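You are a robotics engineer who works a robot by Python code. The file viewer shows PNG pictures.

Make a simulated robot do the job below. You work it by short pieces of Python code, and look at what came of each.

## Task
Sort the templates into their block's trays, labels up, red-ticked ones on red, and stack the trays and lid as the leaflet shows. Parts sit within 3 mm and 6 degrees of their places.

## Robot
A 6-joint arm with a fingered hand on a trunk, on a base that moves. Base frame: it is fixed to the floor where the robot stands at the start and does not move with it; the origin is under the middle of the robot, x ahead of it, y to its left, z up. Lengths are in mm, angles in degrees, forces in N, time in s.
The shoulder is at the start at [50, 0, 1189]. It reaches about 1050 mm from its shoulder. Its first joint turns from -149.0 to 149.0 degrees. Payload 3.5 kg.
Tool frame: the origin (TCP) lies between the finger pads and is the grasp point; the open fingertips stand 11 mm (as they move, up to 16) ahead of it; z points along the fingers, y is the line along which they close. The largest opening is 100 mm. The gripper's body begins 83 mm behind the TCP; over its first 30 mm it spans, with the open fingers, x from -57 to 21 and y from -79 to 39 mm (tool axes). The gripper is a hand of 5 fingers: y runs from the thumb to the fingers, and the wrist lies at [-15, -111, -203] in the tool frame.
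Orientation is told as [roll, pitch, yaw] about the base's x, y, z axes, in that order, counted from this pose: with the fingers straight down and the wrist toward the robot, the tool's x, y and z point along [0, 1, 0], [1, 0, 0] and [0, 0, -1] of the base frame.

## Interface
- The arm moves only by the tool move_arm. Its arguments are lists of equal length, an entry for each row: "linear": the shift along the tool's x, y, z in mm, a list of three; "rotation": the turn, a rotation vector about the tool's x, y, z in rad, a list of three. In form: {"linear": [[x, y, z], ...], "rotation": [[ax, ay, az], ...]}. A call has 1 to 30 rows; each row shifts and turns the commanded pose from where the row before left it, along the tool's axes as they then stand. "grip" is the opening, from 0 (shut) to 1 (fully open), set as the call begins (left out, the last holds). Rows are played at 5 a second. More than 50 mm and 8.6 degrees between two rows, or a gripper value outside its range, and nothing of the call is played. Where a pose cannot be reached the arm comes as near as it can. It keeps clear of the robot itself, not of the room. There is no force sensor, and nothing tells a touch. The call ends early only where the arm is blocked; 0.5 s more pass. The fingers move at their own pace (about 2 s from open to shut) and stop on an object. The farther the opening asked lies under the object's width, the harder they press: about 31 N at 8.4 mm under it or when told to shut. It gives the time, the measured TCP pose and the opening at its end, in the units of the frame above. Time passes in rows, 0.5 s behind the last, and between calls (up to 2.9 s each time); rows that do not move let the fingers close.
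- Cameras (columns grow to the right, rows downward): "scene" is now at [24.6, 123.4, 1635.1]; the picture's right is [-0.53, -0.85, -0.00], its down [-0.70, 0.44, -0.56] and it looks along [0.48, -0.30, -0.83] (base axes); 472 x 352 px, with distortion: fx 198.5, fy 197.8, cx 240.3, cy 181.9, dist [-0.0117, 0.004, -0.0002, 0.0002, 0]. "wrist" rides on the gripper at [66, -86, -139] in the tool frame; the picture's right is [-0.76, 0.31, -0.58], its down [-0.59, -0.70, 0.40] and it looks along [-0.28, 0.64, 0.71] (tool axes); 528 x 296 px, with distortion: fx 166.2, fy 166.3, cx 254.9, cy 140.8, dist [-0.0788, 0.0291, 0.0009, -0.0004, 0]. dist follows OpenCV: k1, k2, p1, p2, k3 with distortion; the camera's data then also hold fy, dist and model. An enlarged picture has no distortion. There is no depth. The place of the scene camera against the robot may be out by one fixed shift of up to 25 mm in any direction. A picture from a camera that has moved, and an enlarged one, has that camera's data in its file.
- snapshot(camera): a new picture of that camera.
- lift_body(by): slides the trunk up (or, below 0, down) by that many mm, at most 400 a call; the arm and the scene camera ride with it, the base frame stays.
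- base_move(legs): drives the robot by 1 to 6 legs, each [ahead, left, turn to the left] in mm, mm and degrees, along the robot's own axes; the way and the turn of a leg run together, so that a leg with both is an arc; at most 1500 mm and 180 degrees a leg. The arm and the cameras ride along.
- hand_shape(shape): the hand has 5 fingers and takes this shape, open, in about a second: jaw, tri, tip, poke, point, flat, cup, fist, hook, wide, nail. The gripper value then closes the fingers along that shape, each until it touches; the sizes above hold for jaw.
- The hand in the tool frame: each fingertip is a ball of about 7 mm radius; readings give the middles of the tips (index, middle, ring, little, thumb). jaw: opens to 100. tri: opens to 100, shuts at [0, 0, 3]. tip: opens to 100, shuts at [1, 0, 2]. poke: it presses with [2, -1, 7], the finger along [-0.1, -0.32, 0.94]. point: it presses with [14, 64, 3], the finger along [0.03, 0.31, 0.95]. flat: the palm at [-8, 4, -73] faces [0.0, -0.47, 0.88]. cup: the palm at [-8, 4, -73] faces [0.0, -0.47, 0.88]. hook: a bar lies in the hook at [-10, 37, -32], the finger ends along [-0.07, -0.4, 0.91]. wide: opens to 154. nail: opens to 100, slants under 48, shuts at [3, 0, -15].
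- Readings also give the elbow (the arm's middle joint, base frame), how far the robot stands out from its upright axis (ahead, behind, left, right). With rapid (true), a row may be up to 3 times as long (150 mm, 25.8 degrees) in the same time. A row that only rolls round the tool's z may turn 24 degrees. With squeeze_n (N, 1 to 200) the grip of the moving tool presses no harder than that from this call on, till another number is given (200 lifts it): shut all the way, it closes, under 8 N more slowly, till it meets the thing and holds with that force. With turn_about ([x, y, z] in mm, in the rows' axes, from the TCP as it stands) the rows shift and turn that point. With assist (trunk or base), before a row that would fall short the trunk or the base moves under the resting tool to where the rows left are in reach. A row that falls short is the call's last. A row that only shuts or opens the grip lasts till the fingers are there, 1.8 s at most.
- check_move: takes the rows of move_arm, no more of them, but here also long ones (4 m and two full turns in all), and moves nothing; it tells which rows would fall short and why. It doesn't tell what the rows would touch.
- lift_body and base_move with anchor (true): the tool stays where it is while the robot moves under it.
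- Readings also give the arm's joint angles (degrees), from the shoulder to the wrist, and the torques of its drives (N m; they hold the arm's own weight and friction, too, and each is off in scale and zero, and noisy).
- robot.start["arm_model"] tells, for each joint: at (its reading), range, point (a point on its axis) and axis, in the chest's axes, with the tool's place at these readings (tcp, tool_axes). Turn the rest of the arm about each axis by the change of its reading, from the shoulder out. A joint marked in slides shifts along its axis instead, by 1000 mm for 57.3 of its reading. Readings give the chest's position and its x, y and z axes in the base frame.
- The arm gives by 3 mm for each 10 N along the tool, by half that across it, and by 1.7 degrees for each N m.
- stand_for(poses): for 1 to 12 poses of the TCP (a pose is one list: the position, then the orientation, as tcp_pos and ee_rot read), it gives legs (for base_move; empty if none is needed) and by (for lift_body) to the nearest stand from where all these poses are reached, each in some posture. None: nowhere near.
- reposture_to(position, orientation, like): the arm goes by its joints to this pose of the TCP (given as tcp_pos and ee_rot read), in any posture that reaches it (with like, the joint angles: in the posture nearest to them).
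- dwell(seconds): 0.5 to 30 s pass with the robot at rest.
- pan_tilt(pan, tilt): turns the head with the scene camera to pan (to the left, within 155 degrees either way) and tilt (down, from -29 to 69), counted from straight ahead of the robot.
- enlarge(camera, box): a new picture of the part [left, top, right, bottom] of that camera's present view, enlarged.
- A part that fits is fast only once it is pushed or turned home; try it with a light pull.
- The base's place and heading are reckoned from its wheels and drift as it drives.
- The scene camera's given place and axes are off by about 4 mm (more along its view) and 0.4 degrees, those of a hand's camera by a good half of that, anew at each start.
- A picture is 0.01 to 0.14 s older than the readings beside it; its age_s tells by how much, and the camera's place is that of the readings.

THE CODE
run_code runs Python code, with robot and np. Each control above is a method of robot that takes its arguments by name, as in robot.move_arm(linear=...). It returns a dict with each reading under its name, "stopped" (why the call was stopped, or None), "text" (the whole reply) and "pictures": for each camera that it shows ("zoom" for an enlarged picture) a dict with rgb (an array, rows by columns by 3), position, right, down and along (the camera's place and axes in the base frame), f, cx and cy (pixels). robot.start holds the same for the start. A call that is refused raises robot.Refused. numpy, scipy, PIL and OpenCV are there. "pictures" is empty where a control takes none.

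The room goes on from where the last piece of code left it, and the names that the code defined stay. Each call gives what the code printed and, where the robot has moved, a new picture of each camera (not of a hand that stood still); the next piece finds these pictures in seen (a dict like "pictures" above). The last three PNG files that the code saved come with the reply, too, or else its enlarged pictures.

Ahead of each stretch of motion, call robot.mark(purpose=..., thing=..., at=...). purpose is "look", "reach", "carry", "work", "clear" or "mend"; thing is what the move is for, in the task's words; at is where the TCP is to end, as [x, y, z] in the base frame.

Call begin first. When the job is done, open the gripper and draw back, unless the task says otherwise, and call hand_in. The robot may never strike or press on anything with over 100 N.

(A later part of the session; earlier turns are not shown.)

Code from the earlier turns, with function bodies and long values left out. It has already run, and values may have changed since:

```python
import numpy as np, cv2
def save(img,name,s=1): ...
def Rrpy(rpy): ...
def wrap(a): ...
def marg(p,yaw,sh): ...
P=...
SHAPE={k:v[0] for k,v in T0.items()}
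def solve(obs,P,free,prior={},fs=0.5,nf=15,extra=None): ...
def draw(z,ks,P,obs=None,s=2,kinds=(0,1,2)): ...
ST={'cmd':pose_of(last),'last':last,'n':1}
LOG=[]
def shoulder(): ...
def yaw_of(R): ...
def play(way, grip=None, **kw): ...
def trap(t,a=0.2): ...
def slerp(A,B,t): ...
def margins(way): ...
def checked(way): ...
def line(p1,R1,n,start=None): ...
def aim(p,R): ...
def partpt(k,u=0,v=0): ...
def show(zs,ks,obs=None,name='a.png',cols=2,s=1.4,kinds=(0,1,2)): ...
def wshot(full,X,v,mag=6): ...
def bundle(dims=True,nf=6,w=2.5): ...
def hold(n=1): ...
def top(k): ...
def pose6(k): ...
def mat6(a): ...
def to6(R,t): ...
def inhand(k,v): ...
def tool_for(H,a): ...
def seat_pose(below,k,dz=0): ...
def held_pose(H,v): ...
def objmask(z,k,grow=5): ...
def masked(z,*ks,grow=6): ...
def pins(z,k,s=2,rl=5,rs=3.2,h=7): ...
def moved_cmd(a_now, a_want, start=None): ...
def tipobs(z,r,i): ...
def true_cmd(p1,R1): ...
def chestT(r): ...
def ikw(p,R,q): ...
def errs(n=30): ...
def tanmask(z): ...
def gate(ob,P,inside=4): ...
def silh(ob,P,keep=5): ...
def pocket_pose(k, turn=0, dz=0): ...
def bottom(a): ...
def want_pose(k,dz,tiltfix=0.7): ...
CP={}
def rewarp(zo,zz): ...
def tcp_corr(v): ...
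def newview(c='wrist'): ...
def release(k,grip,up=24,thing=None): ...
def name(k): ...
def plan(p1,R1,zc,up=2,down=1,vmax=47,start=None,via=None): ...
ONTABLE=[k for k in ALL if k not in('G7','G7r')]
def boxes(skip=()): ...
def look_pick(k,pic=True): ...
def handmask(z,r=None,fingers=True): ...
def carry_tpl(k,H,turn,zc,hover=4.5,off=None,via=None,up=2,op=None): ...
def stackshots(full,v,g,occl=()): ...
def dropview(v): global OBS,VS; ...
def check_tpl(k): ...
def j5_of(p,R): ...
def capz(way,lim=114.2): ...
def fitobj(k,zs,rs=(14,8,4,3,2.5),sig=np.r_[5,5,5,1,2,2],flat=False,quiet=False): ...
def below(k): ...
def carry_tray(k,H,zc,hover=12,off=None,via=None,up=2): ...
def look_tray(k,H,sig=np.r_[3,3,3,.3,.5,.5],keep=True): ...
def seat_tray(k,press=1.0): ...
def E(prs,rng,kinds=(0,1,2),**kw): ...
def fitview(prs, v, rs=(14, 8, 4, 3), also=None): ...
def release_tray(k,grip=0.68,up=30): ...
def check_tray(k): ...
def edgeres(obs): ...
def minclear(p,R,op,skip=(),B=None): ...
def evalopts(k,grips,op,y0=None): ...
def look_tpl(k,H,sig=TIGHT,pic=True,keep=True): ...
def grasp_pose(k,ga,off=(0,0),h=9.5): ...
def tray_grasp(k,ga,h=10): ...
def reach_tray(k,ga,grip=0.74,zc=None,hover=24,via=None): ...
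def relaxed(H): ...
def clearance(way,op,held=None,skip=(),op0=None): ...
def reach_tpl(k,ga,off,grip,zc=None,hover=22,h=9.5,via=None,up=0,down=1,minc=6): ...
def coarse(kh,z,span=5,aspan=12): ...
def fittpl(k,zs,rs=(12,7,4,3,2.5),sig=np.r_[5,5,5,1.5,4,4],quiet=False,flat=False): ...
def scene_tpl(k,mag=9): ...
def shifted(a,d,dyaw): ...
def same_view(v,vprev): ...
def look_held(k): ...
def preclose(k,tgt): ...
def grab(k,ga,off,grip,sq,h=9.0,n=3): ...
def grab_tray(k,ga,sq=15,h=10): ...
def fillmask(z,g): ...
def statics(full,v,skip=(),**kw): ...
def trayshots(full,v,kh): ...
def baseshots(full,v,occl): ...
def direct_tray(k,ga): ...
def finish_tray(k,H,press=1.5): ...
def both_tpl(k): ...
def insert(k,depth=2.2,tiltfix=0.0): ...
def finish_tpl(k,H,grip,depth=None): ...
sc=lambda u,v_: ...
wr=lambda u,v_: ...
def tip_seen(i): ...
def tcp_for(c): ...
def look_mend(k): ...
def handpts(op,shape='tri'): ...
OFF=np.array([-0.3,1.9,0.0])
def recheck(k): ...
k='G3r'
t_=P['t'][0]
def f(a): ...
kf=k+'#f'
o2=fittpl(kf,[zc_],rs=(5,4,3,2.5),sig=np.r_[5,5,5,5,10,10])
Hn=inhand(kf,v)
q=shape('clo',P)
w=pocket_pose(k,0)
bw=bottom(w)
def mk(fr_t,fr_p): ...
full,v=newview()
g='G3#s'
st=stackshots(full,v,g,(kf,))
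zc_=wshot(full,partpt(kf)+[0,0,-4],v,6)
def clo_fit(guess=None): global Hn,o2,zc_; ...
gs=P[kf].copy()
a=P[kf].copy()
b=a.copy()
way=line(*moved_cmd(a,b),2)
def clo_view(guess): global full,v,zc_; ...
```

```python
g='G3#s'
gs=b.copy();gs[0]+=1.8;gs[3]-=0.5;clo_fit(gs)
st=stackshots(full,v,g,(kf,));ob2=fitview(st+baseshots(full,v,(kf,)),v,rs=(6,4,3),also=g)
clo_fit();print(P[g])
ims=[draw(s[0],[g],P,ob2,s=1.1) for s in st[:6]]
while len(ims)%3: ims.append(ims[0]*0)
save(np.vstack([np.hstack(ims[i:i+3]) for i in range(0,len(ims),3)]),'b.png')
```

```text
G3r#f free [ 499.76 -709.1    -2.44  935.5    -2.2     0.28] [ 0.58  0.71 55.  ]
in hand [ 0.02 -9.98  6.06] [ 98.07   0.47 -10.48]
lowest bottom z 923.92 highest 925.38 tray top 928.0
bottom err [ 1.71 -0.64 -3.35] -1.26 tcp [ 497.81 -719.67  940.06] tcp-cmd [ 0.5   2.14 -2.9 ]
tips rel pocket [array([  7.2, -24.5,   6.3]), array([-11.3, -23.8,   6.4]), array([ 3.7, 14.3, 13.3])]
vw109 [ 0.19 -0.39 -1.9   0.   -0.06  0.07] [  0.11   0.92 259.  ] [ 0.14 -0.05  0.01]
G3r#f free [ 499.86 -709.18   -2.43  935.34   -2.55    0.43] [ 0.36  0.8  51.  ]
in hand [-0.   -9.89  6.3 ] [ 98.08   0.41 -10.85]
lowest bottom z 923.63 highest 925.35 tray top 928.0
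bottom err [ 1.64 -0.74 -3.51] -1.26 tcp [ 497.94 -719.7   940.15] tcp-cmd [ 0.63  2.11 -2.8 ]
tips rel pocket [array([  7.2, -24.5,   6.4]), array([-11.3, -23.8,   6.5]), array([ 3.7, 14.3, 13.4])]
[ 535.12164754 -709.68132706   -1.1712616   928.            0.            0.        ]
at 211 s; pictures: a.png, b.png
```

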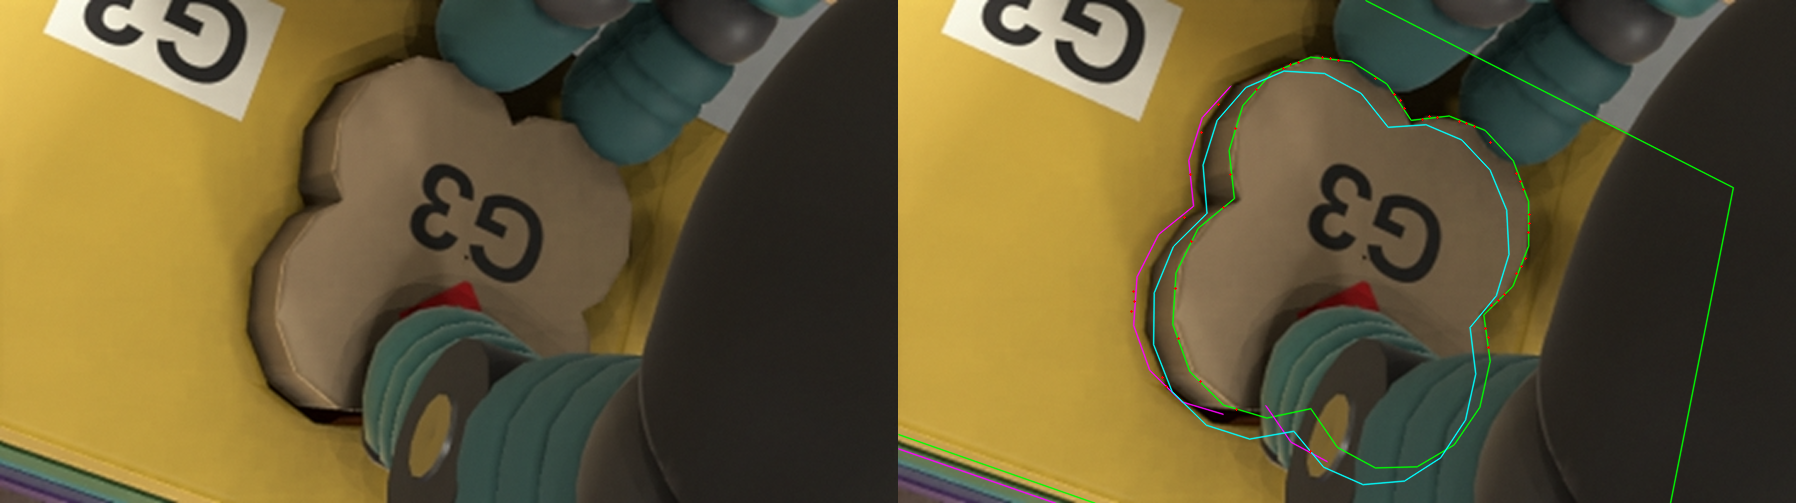

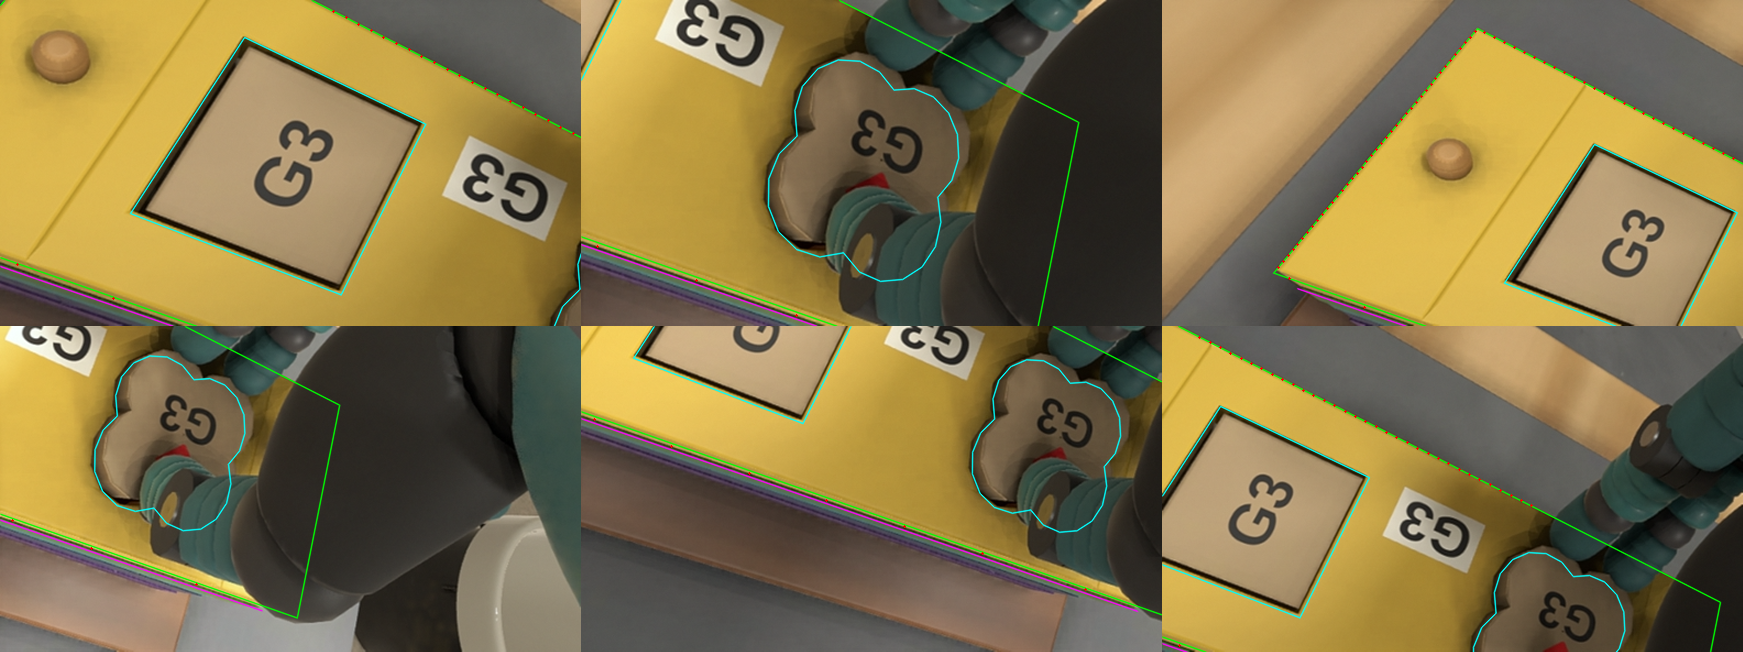

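```python
P[g]=np.array([534.65,-709.5,-1.19,928.,0,0])
full,v=newview();P[v][:3]=ST['cmd'][0]+[0.1,2.27,0.5]-tcp_corr(v)[0]
P[kf]=np.array([498.5,-709.1,-2.4,938.3,-2,0.3])
st=[(masked(wshot(full,partpt(g,u,w_),v,m),kf,grow=3),g) for u,w_,m in ((37,0,5),(-37,0,5),(74,0,4),(0,-24,4),(10,20,4))]
for rng in (5,4,3,2.5):
    ob2=E(st,rng,kinds=(0,2))
    r=solve(ob2,P,[v],prior={v:(P[v].copy(),np.r_[1,1,1,.1,.1,.1])})
print(P[v].round(2),r)
clo_fit()
ims=[draw(s[0],[g],P,ob2,s=1.1) for s in st[:6]]
while len(ims)%3: ims.append(ims[0]*0)
save(np.vstack([np.hstack(ims[i:i+3]) for i in range(0,len(ims),3)]),'b.png')
```

```text
[-0.19  0.29 -0.51 -0.31  0.09 -0.04] (np.float64(0.13697729465938824), np.float64(0.8545150501672241), 598)
G3r#f free [ 499.07 -709.12   -2.71  937.39   -2.97   -0.01] [ 0.3  0.8 49. ]
in hand [  0.07 -10.02   6.08] [ 97.88   1.01 -10.85]
lowest bottom z 925.58 highest 927.51 tray top 928.0
bottom err [ 1.4  -0.95 -1.45] -1.52 tcp [ 497.05 -719.69  942.03] tcp-cmd [-0.26  2.11 -0.92]
tips rel pocket [array([  6.7, -24.7,   8.3]), array([-11.8, -24. ,   8.5]), array([ 3.3, 14.1, 15.2])]
at 211 s; pictures: a.png, b.png
```

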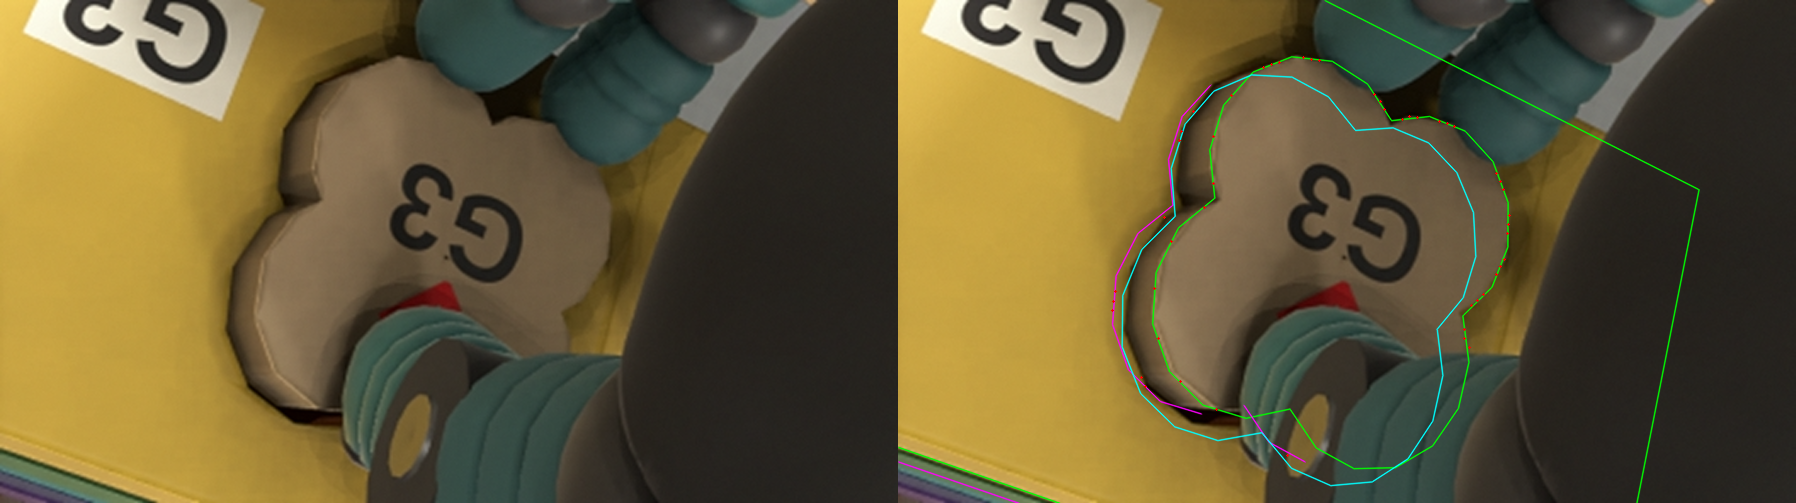

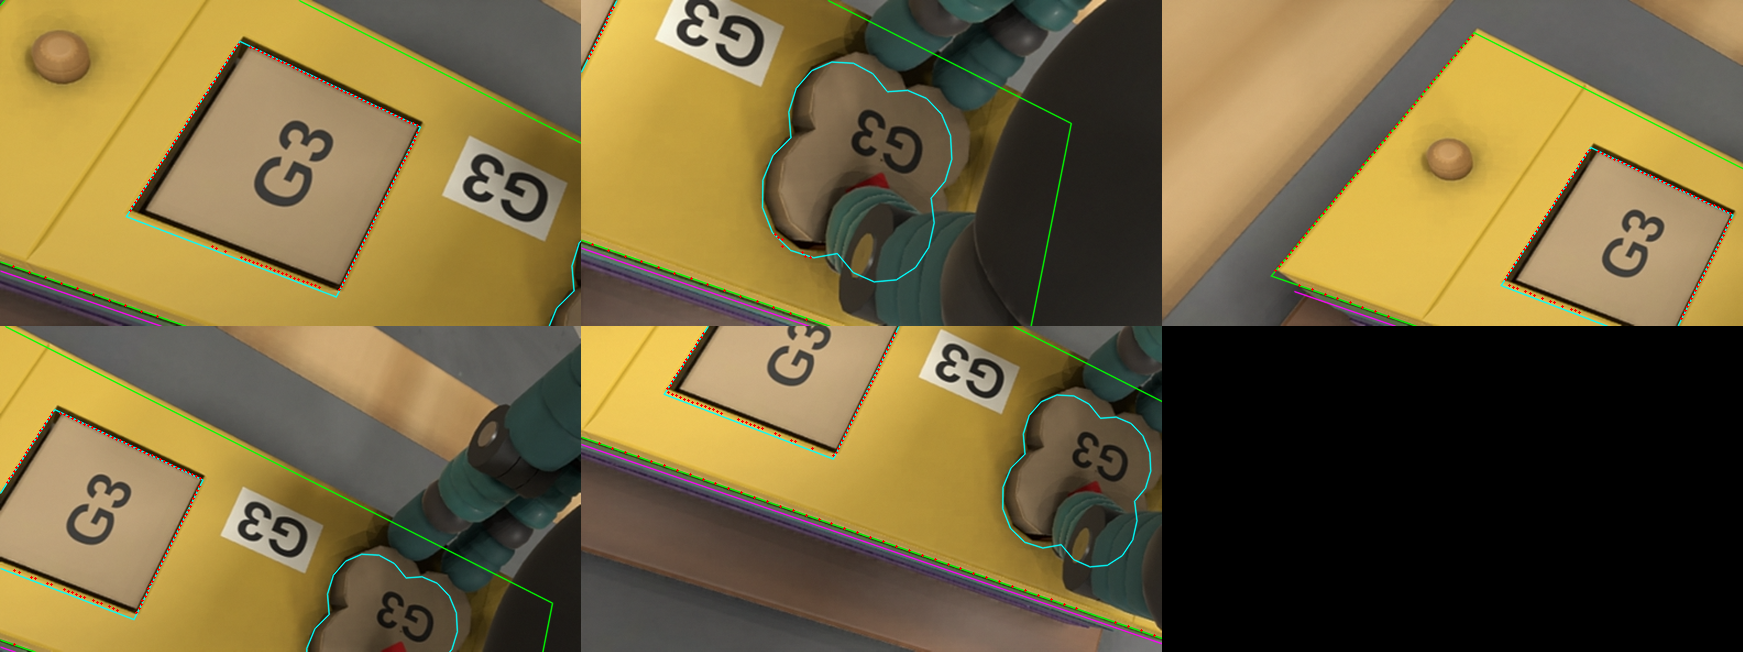

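```python
P[g]=np.array([534.65,-710.9,-1.19,928.,0,0])
P[v]=np.zeros(6);P[v][:3]=ST['cmd'][0]+[0.1,2.27,0.5]-tcp_corr(v)[0];v0=P[v].copy()
bs=baseshots(full,v,(kf,))
for rng in (4,3,2.5,2):
    ob2=E(st,rng,kinds=(0,2))+E(bs,rng+1)
    r=solve(ob2,P,[v,(g,[0,1,2])],prior={v:(v0,np.r_[.5,.5,.5,.1,.1,.1])})
print(P[v].round(2),r,P[g])
P[kf]=np.array([498.5,-709.1,-2.4,938.8,-2,0.3]);clo_fit()
ims=[draw(s[0],[s[1]],P,ob2,s=1.1) for s in (st[:3]+bs)[:6]]
while len(ims)%3: ims.append(ims[0]*0)
save(np.vstack([np.hstack(ims[i:i+3]) for i in range(0,len(ims),3)]),'b.png')
```

```text
[ 0.21 -0.26 -0.29 -0.04  0.03  0.09] (np.float64(0.11887742647573378), np.float64(0.9932203389830508), 885) [ 535.30756168 -710.47923201   -1.08059747  928.            0.            0.        ]
G3r#f free [ 499.   -709.7    -2.7   935.82   -2.08    1.64] [ 0.39  0.75 56.  ]
in hand [-0.54 -9.09  7.48] [ 97.82  -0.78 -10.55]
lowest bottom z 924.0 highest 925.95 tray top 928.0
bottom err [ 0.36 -0.31 -3.02] -1.62 tcp [ 497.74 -719.7   941.93] tcp-cmd [ 0.43  2.1  -1.03]
tips rel pocket [array([  6.8, -23.6,   8.2]), array([-11.7, -23. ,   8.3]), array([ 3.3, 15.2, 15.2])]
at 211 s; pictures: a.png, b.png
```

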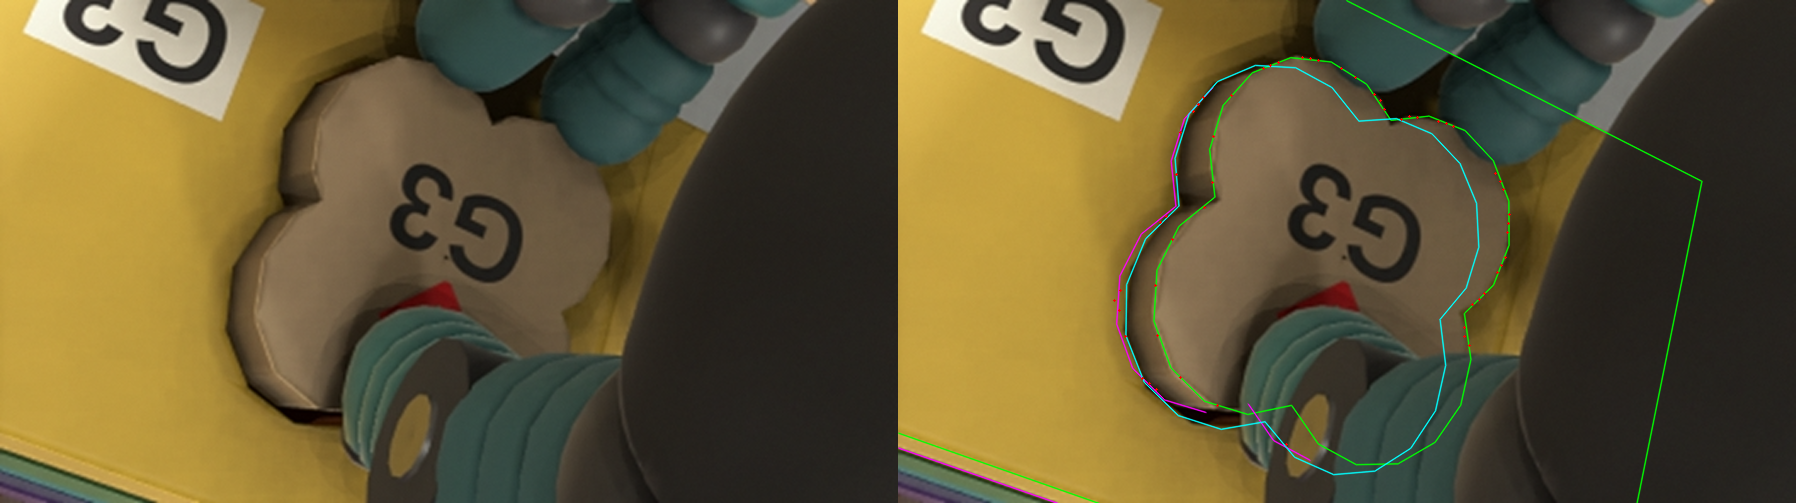

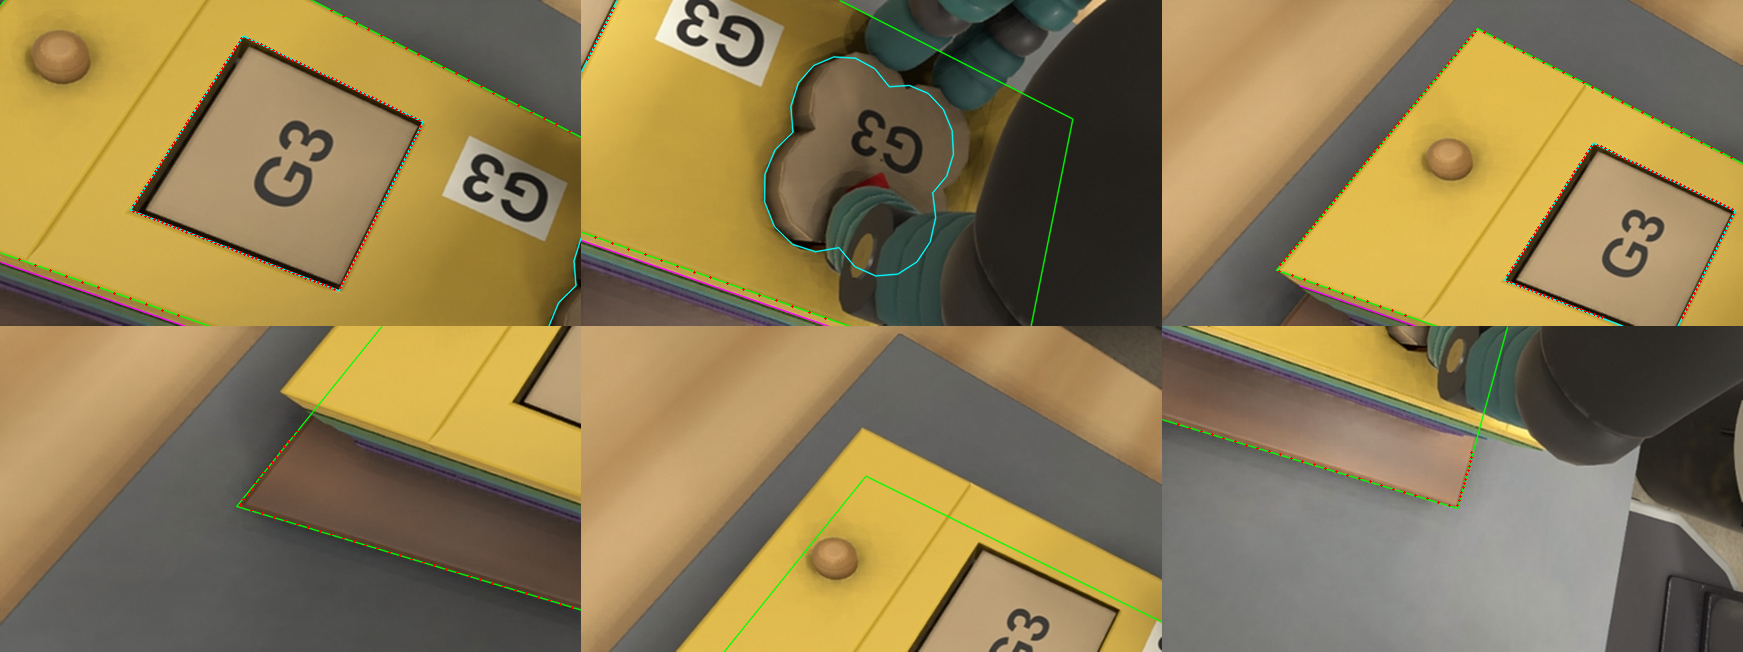

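```python
ST['turn']=0;ST['lo']=(ST['cmd'][0].copy(),tcp_corr(v)[0]-ST['cmd'][0])
c,C=ST['cmd'];Rl=Rrpy([0,0,-92])
robot.mark(purpose='clear',thing=name(k),at=(c+OFF+[0,2,26]).round(1).tolist())
play([(c+[0,0,0.3],C)]+line(c+[0,2,26],Rl,3,start=(c+[0,0,0.3],C)),grip=0.42,squeeze_n=6)
check_tpl(k);print(P[g])
```

```text
t 213.4 tcp [497.0, -718.3, 968.4] [-0.1, 0.2, -92.2] open 42.2 tips [[9.6, 27.6, 4.2], [-9.1, 29.2, 4.4], [0.0, -29.2, 3.2]] q [18.9, 88.6, 0.0, 11.5, -35.9, -79.0, 77.4] 
vw111 [-0.01  0.34 -1.18  0.03 -0.01  0.03] [  0.1    0.98 366.  ] [ 0.   -0.03 -0.08]
[ 535.30813469 -710.50990841   -1.16357795  928.            0.            0.        ]
at 213 s; pictures: scene, wrist, c.png
```

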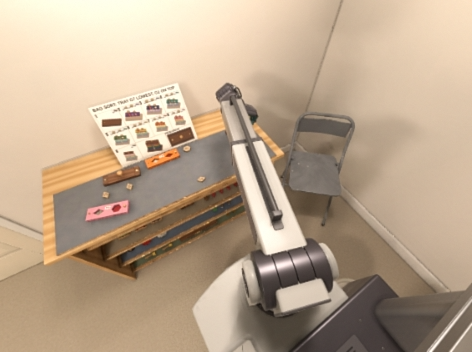

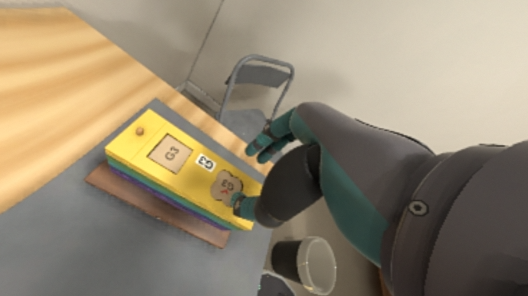

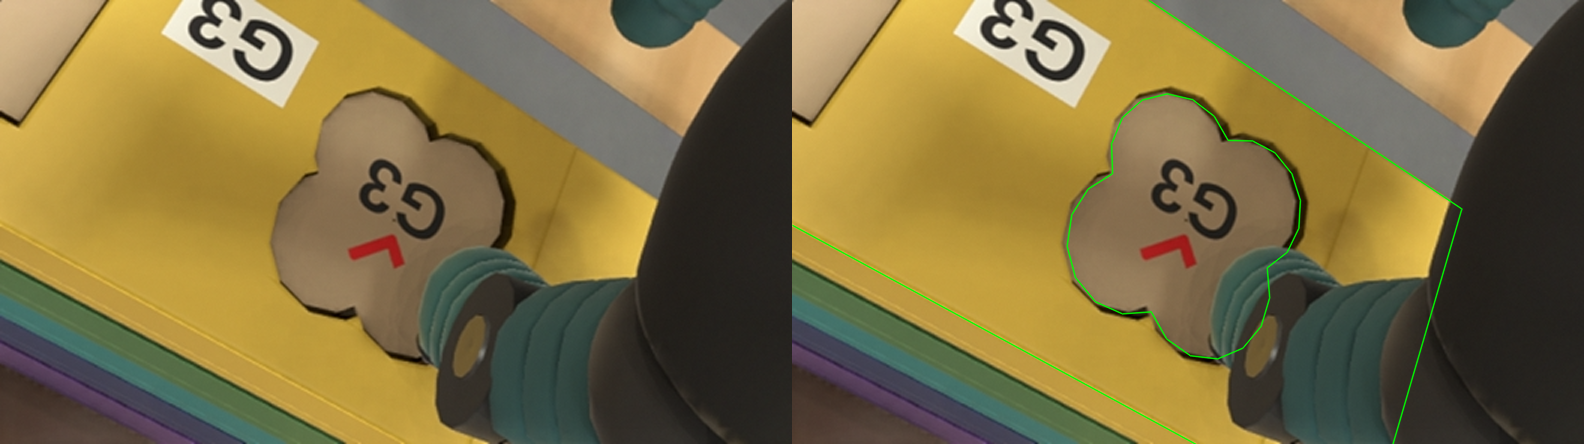

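```python
RH=[(55.9,(3.56,-2.41)),(-55.9,(3.56,2.41)),(124.1,(-3.56,-2.41)),(-124.1,(-3.56,2.41))]
P['G2#s']=pose6('G2');P['G1#s']=pose6('G1')
print(ONTABLE,shoulder(),[SHAPE[x] for x in ('G2r','G2w','G1r','G1w')])
for kk in ('G2w','G2r','G1w'): evalopts(kk,RH,40)
evalopts('G1r',[(a,(0,0)) for a in (30,90,150,-30,-90,-150)],50)
for kk in ('G2','G1','lid'):
    for ga in (-90,90):
        p,R=tray_grasp(kk,ga);print(kk,ga,round(yaw_of(R)),np.round(marg(p,yaw_of(R),shoulder())),minclear(p,R,74,(kk,)))
```

```text
['G2r', 'G1w', 'G1r', 'G2w', 'G2', 'G1', 'lid', 'base'] [-155.40118 -386.33734 1189.22601] ['rh', 'rh', 'hex', 'rh']
G2w ga 55.9 yaw -43 rel -49 m 5 (99.0, '') | turn -180 yaw -36 clr -0.7
G2w ga -55.9 yaw -155 rel -159 m 24 (99.0, '') | turn 0 yaw 32 clr -0.7
G2w ga 124.1 yaw 25 rel 34 m 7 (99.0, '') | turn -180 yaw 32 clr -0.7
G2w ga -124.1 yaw 137 rel 144 m 60 (99.0, '') | turn 0 yaw -36 clr -0.7
G2r ga 55.9 yaw 66 rel 43 m 56 (32.5, 'lid') | turn -180 yaw -36 clr -0.7
G2r ga -55.9 yaw -46 rel -83 m 14 (17.0, 'lid') | turn 0 yaw 32 clr -0.7
  x 124.1 134 -60 (20.0, 'G1')
  x -124.1 -114 -97 (35.1, 'G1')
G1w ga 55.9 yaw 60 rel 44 m 110 (20.7, 'lid') | turn -180 yaw -51 clr -0.7
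G1w ga -55.9 yaw -52 rel -83 m 70 (13.4, 'lid') | turn 0 yaw 17 clr -0.7
  x 124.1 128 -5 (17.8, 'lid')
  x -124.1 -120 -40 (31.8, 'lid')
G1r ga 30 yaw -60 rel -65 m 81 (9.2, 'G2') | turn 0 yaw 103 clr -0.7; turn -180 yaw -77 clr -3.5; turn -120 yaw -17 clr 0.6; turn -60 yaw 43 clr -0.7
G1r ga 90 yaw 0 rel 4 m 123 (14.5, 'leaflet') | turn 120 yaw -77 clr -3.5; turn -180 yaw -17 clr 0.6; turn -120 yaw 43 clr -0.7; turn -60 yaw 103 clr -0.7
G1r ga 150 yaw 60 rel 70 m 46 (11.1, 'G2') | turn 60 yaw -77 clr -3.5; turn 120 yaw -17 clr 0.6; turn -180 yaw 43 clr -0.7; turn -120 yaw 103 clr -0.7
  x -30 -120 -28 (8.2, 'G2')
  x -90 180 -93 (7.4, 'leaflet')
  x -150 120 -59 (11.5, 'G2')
G2 -90 -2 [117. -10.] (5.7, 'leaflet')
G2 90 178 [-99. 171.] (6.8, 'leaflet')
G1 -90 -17 [131. -57.] (16.6, 'G2r')
G1 90 163 [-26. 135.] (16.5, 'G2r')
lid -90 -9 [ 57. -34.] (11.8, 'leaflet')
lid 90 171 [-142.  152.] (11.1, 'G1w')
at 213 s; pictures: none, as the robot has not moved
```

```python
k='G2w';ga,off=RH[0];reach_tpl(k,ga,off,0.37,h=9.2,down=1)
```

```text
rows 11 reach 478..669 j5 78.2 rel 72 | every row is in reach
clear . . . . . . . . . 23G2w 18G2w
t 216.1 tcp [400.0, -399.1, 866.8] [-0.1, 0.3, -42.8] open 38.0 tips [[8.8, 25.7, 3.4], [-9.3, 26.3, 4.0], [0.1, -27.0, 3.2]] q [-6.1, 75.8, 0.0, 0.2, -33.3, -54.9, 63.5] 
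vw112 [ 0.03  0.78 -0.8   0.04  0.01  0.02] [  0.16   1.   404.  ] 
G2w [ 399.94 -397.47  -98.55] moved [0.01 0.   0.08] tcp-cmd [0.68 3.21 1.55]
at 216 s; pictures: scene, wrist, a.png
```

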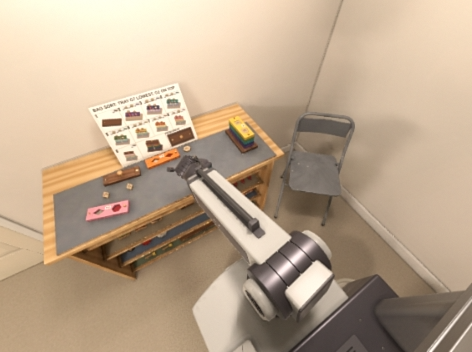

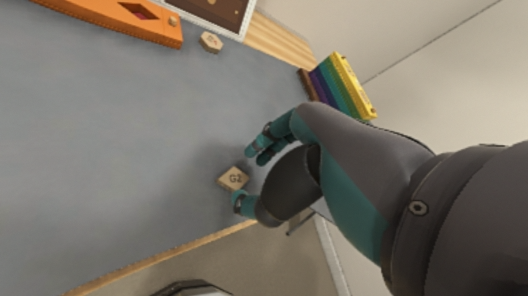

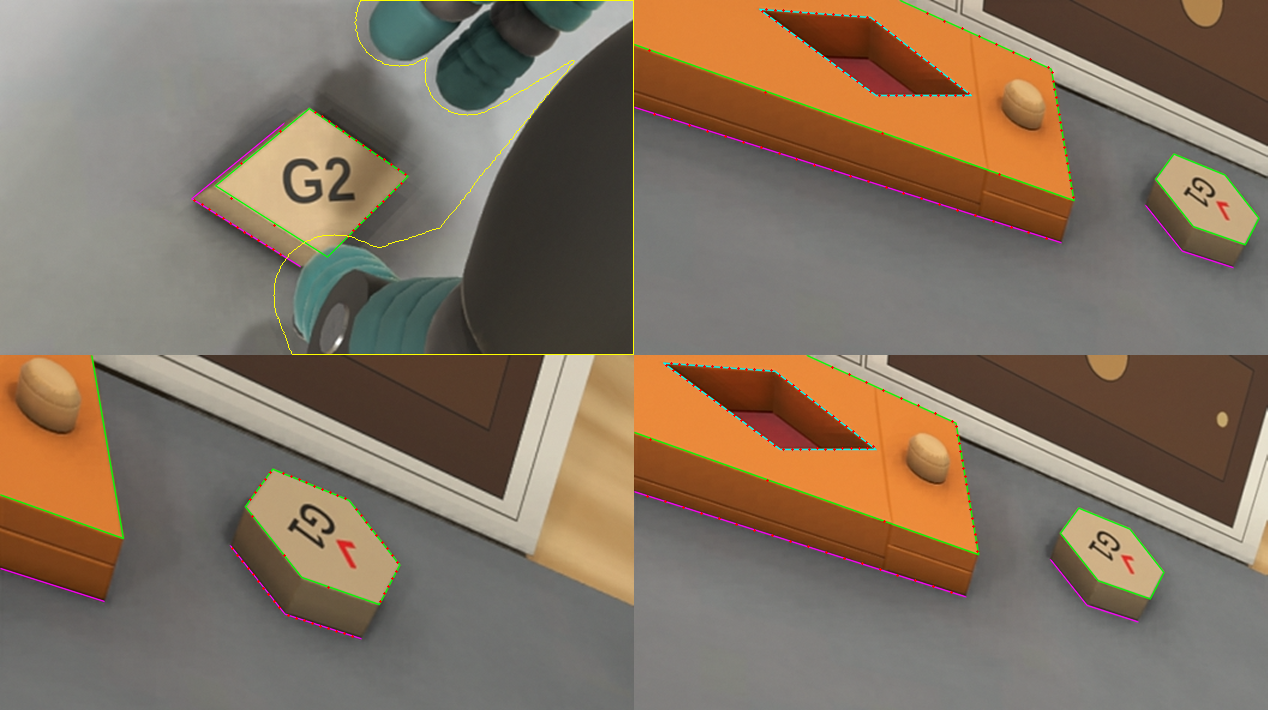

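```python
H0=grab(k,ga,off,None,6,h=9.3,n=3)
```

```text
t 216.9 tcp [397.2, -400.8, 842.8] [-0.1, -0.1, -42.9] open 38.0 tips [[8.8, 25.7, 3.4], [-9.3, 26.3, 4.0], [0.1, -27.0, 3.2]] q [-6.1, 72.9, 0.0, 0.4, -35.1, -52.2, 65.8] 
vw113 [-0.84 -0.5  -0.32  0.04  0.06 -0.01] [  0.15   0.97 135.  ] 
grasp err [-1.06  0.06  0.09]
t 218.2 tcp [397.4, -400.9, 843.5] [0.0, -0.1, -42.9] open 21.5 tips [[8.0, 16.5, 3.8], [-7.9, 15.1, 4.2], [-0.3, -19.2, 3.2]] q [-6.1, 72.9, 0.0, 0.4, -35.0, -52.3, 65.8] 
vw114 [-0.56  0.47 -0.49  0.04  0.05 -0.  ] [ 0.09  1.   90.  ] 
vs before [ 0.81 -0.57  0.06]
coarse [-0.7  1.  -3. ]
G2w#h flat [ 399.36 -396.46 -101.02  840.54    0.      0.  ] [  0.22   0.8  158.  ]
in hand [ 5.19 -1.79  2.19] [-58.22  -0.01   0.01]
G2w#f free [ 399.28 -396.11 -100.84  840.92   -1.17   -1.04] [  0.11   0.89 152.  ]
moved [-0.58  1.01 -2.46  0.    0.    0.  ] tcp [ 397.15 -401.49  842.74]
at 218 s; pictures: scene, wrist, a.png
```

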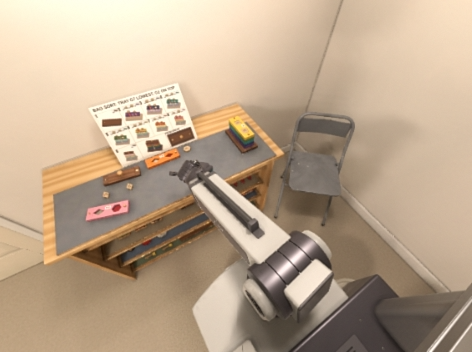

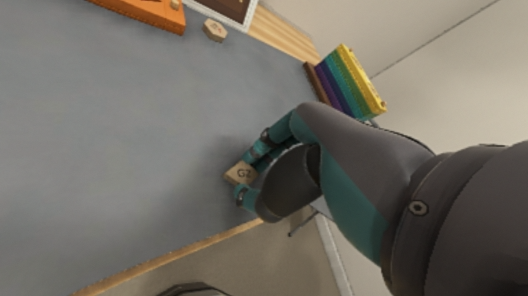

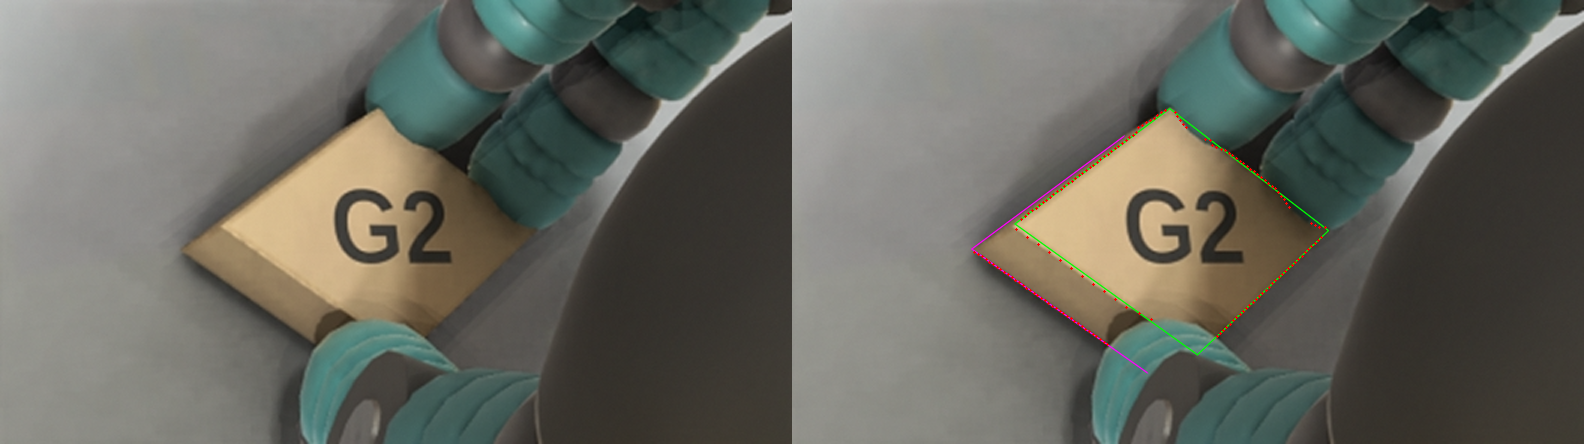

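```python
P['G2#s']=pose6('G2');carry_tpl(k,H0,180,886,hover=4.5,off=[-0.2,2.4,0],up=1);H=look_tpl(k,H0)
```

```text
rows 10 reach 480..716 j5 59.2 rel 49 | every row is in reach
clear . . . . . . . 18G2 9G2 4G2
yaw -43 -> -34
t 221.3 tcp [627.6, -251.3, 865.1] [0.2, 0.4, -33.8] open 20.2 tips [[8.4, 14.5, 4.2], [-9.1, 15.4, 4.3], [-0.3, -19.2, 3.2]] q [-14.9, 80.4, 0.0, 13.7, -31.7, -58.4, 60.5] 
vw115 [ 0.22 -0.43 -1.4   0.01  0.    0.01] [  0.13   0.98 370.  ] [ 0.03  0.16 -0.05]
G2w#h free [ 628.98 -245.2   -93.34  860.97    0.23    0.27] [  0.77   0.58 133.  ]
in hand [ 5.79 -1.95  2.18] [-59.54  -0.05   0.03]
free fit diff [-0.19  0.39 -0.07  0.98 -0.79  1.14]
bottom err [ 1.08 -0.31  4.52 -1.51] tilt [0.2 0.3] tcp [ 627.38 -251.11  863.13] tcp-cmd [ 0.78  1.62 -0.01]
at 221 s; pictures: scene, wrist, a.png
```

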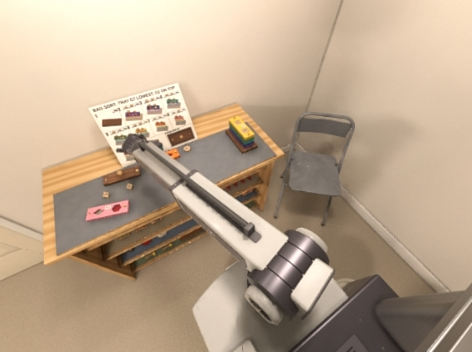

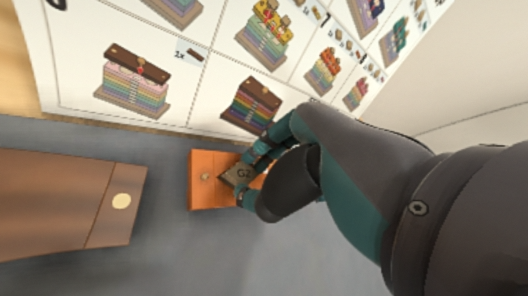

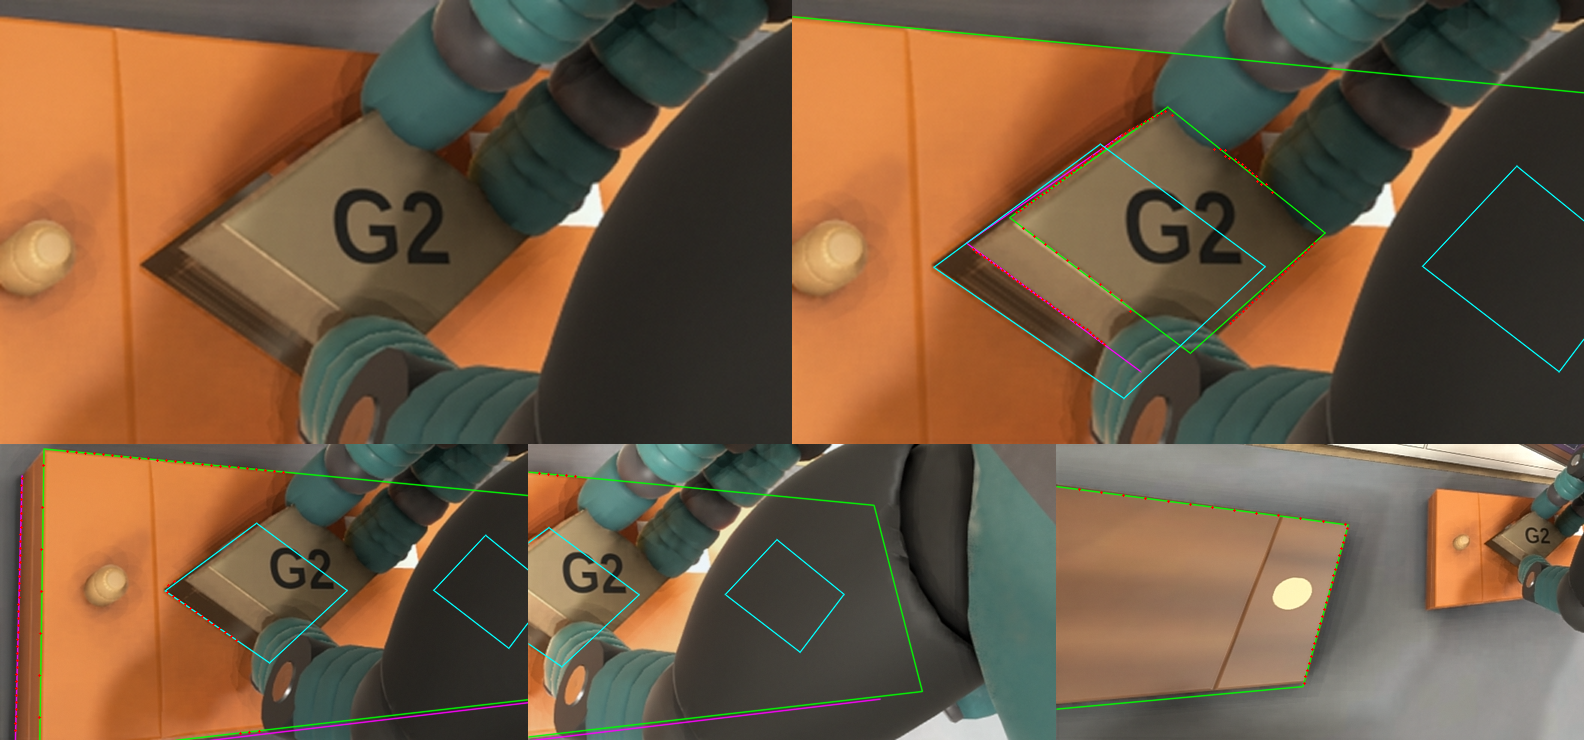

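```python
def from_grasp(k,H0,pic=True):
    zs=ST['gz'];vg=zs[0].get('v') or zs[0].get('view');kh=k+'#h';kg=k+'#g'
    P[kg]=held_pose(H0,vg);o=fittpl(kg,zs,rs=(4,3,2.5),sig=np.r_[3,3,3,.5,1.5,1.5]);Hg=inhand(kg,vg)
    v=ST['v'];P[kh]=held_pose(Hg,v);w=pocket_pose(k,ST['turn']);ST['err']=np.r_[bottom(P[kh])-bottom(w),wrap(P[kh][2]-w[2])]
    print('bottom err',ST['err'].round(2),'tilt',P[kh][4:].round(1))
    z=wshot(CP[v],partpt(kh),v,6)
    if pic: save(np.hstack([draw(zs[0],[kg],P,o,s=1.6),draw(z,[kh,k[:2]+'#s'],P,s=1.6)]),'b.png')
    return Hg
print([x for x in ST['gz'][0] ])
H=from_grasp(k,H0)
```

```text
['position', 'right', 'down', 'along', 'f', 'cx', 'cy', 'age_s', 'rgb', 'cam', 'view', 'stand', 'mask', 'tmask', 'tan', 'fl']
G2w#g free [ 399.3  -396.2  -100.85  840.78   -1.3    -0.88] [  0.11   0.92 150.  ]
in hand [ 5.34 -2.01  1.95] [-58.06  -0.37  -1.52]
bottom err [ 0.98 -0.86  4.75 -0.03] tilt [-0.9 -0.8]
at 221 s; pictures: b.png
```

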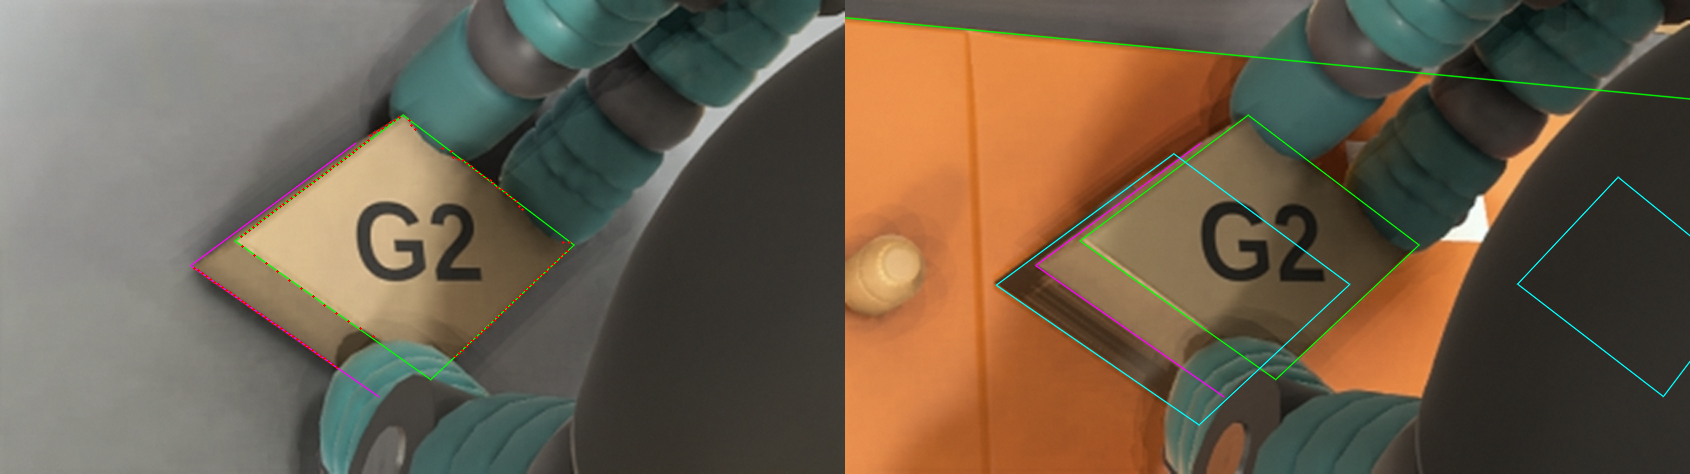

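```python
H=finish_tpl(k,H,0.34)
```

```text
t 222.4 tcp [625.7, -250.6, 858.1] [0.2, 0.4, -33.8] open 20.2 tips [[8.4, 14.5, 4.2], [-9.1, 15.4, 4.3], [-0.3, -19.2, 3.2]] q [-15.0, 79.9, 0.0, 13.7, -31.9, -58.1, 60.9] 
vw116 [-0.28 -0.24  0.25  0.04 -0.   -0.07] [  0.13   0.99 309.  ] [ 0.24 -0.25 -0.05]
G2w#h free [ 626.54 -244.06  -92.97  856.61   -0.91   -0.97] [  0.28   0.73 125.  ]
in hand [ 5.89 -2.09  1.95] [-59.22  -0.39  -1.53]
free fit diff [-0.1   0.13 -0.3   0.35 -0.71  0.57]
bottom err [-1.4   0.87  0.16 -1.08] tilt [-0.9 -1. ] tcp [ 625.02 -250.13  858.53] tcp-cmd [-0.6   1.73  2.55]
tcp over tray 12.94
NOT released
at 222 s; pictures: scene, wrist, a.png
```

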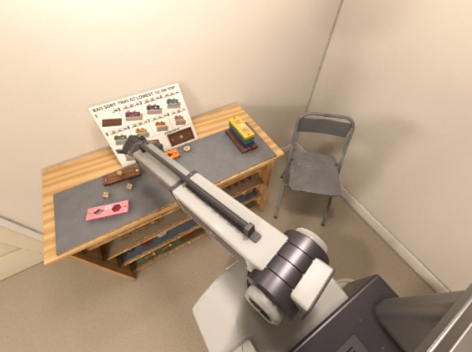

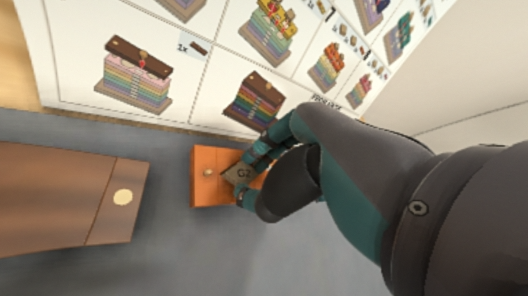

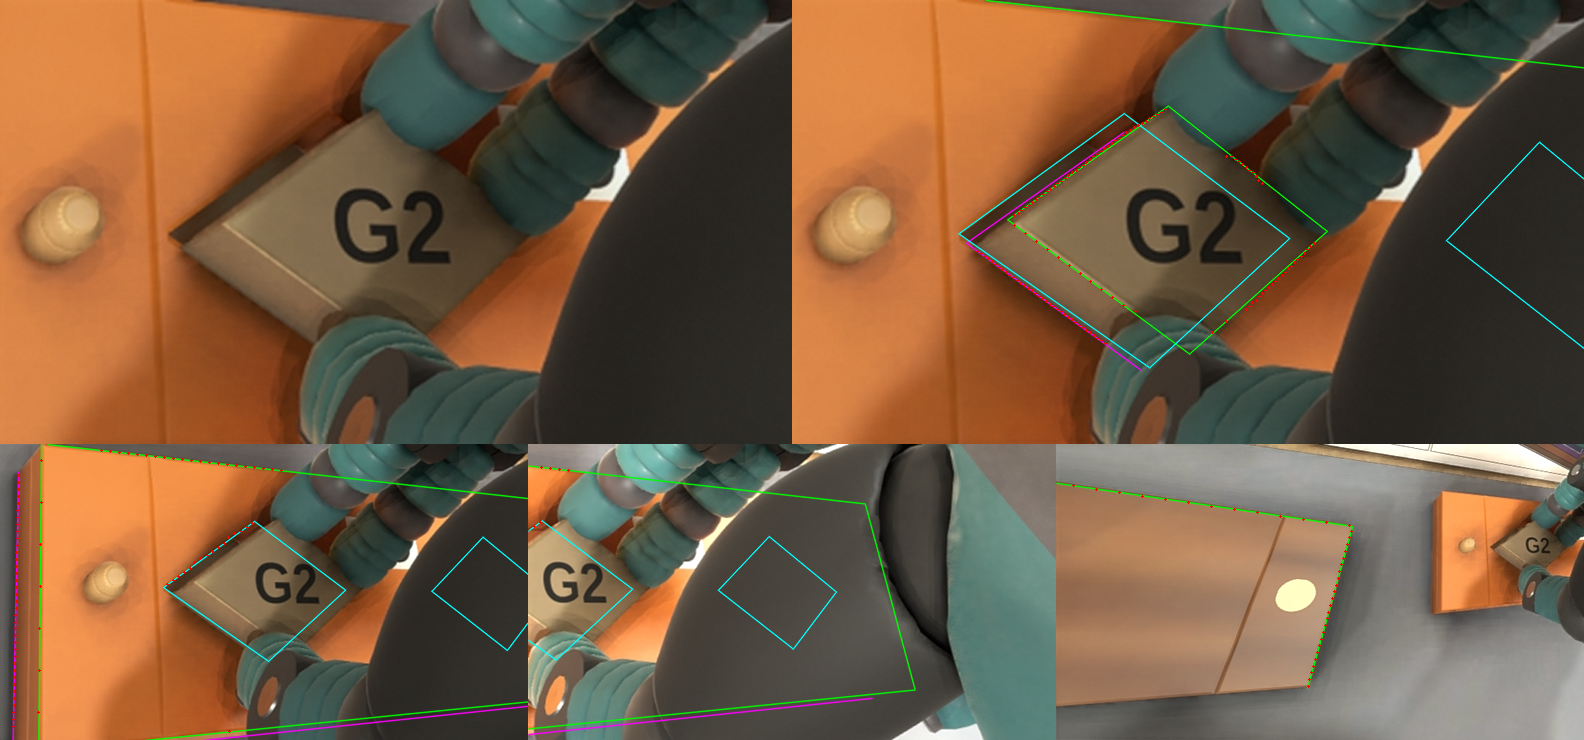

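```python
H=from_grasp(k,H0); print([(np.round(l[0][0],2).tolist(),l[1]['tcp_pos'],l[1]['joint angles'] if 'joint angles' in l[1] else None) for l in LOG[-2:]]); print(LOG[-1][1].keys())
```

```text
G2w#g free [ 399.3  -396.2  -100.85  840.78   -1.3    -0.88] [  0.11   0.92 150.  ]
in hand [ 5.34 -2.01  1.95] [-58.06  -0.37  -1.52]
bottom err [-1.64  0.37  0.16  0.08] tilt [-0.9 -1. ]
[([626.6, -252.72, 863.14], [627.6, -251.3, 865.1], [-14.9, 80.4, 0.0, 13.7, -31.7, -58.4, 60.5]), ([625.62, -251.86, 855.98], [625.7, -250.6, 858.1], [-15.0, 79.9, 0.0, 13.7, -31.9, -58.1, 60.9])]
dict_keys(['stopped', 'text', 'time_s', 'tcp_pos', 'ee_rot', 'opening', 'shape', 'fingertips', 'joint angles', 'joint torques', 'elbow', "joints allow a turn about the tool's z of", 'trunk travel left (down, up)', 'robot x, y, heading', 'stands out', 'chest position', 'chest axes', 'head pan, tilt'])
at 222 s; pictures: b.png
```

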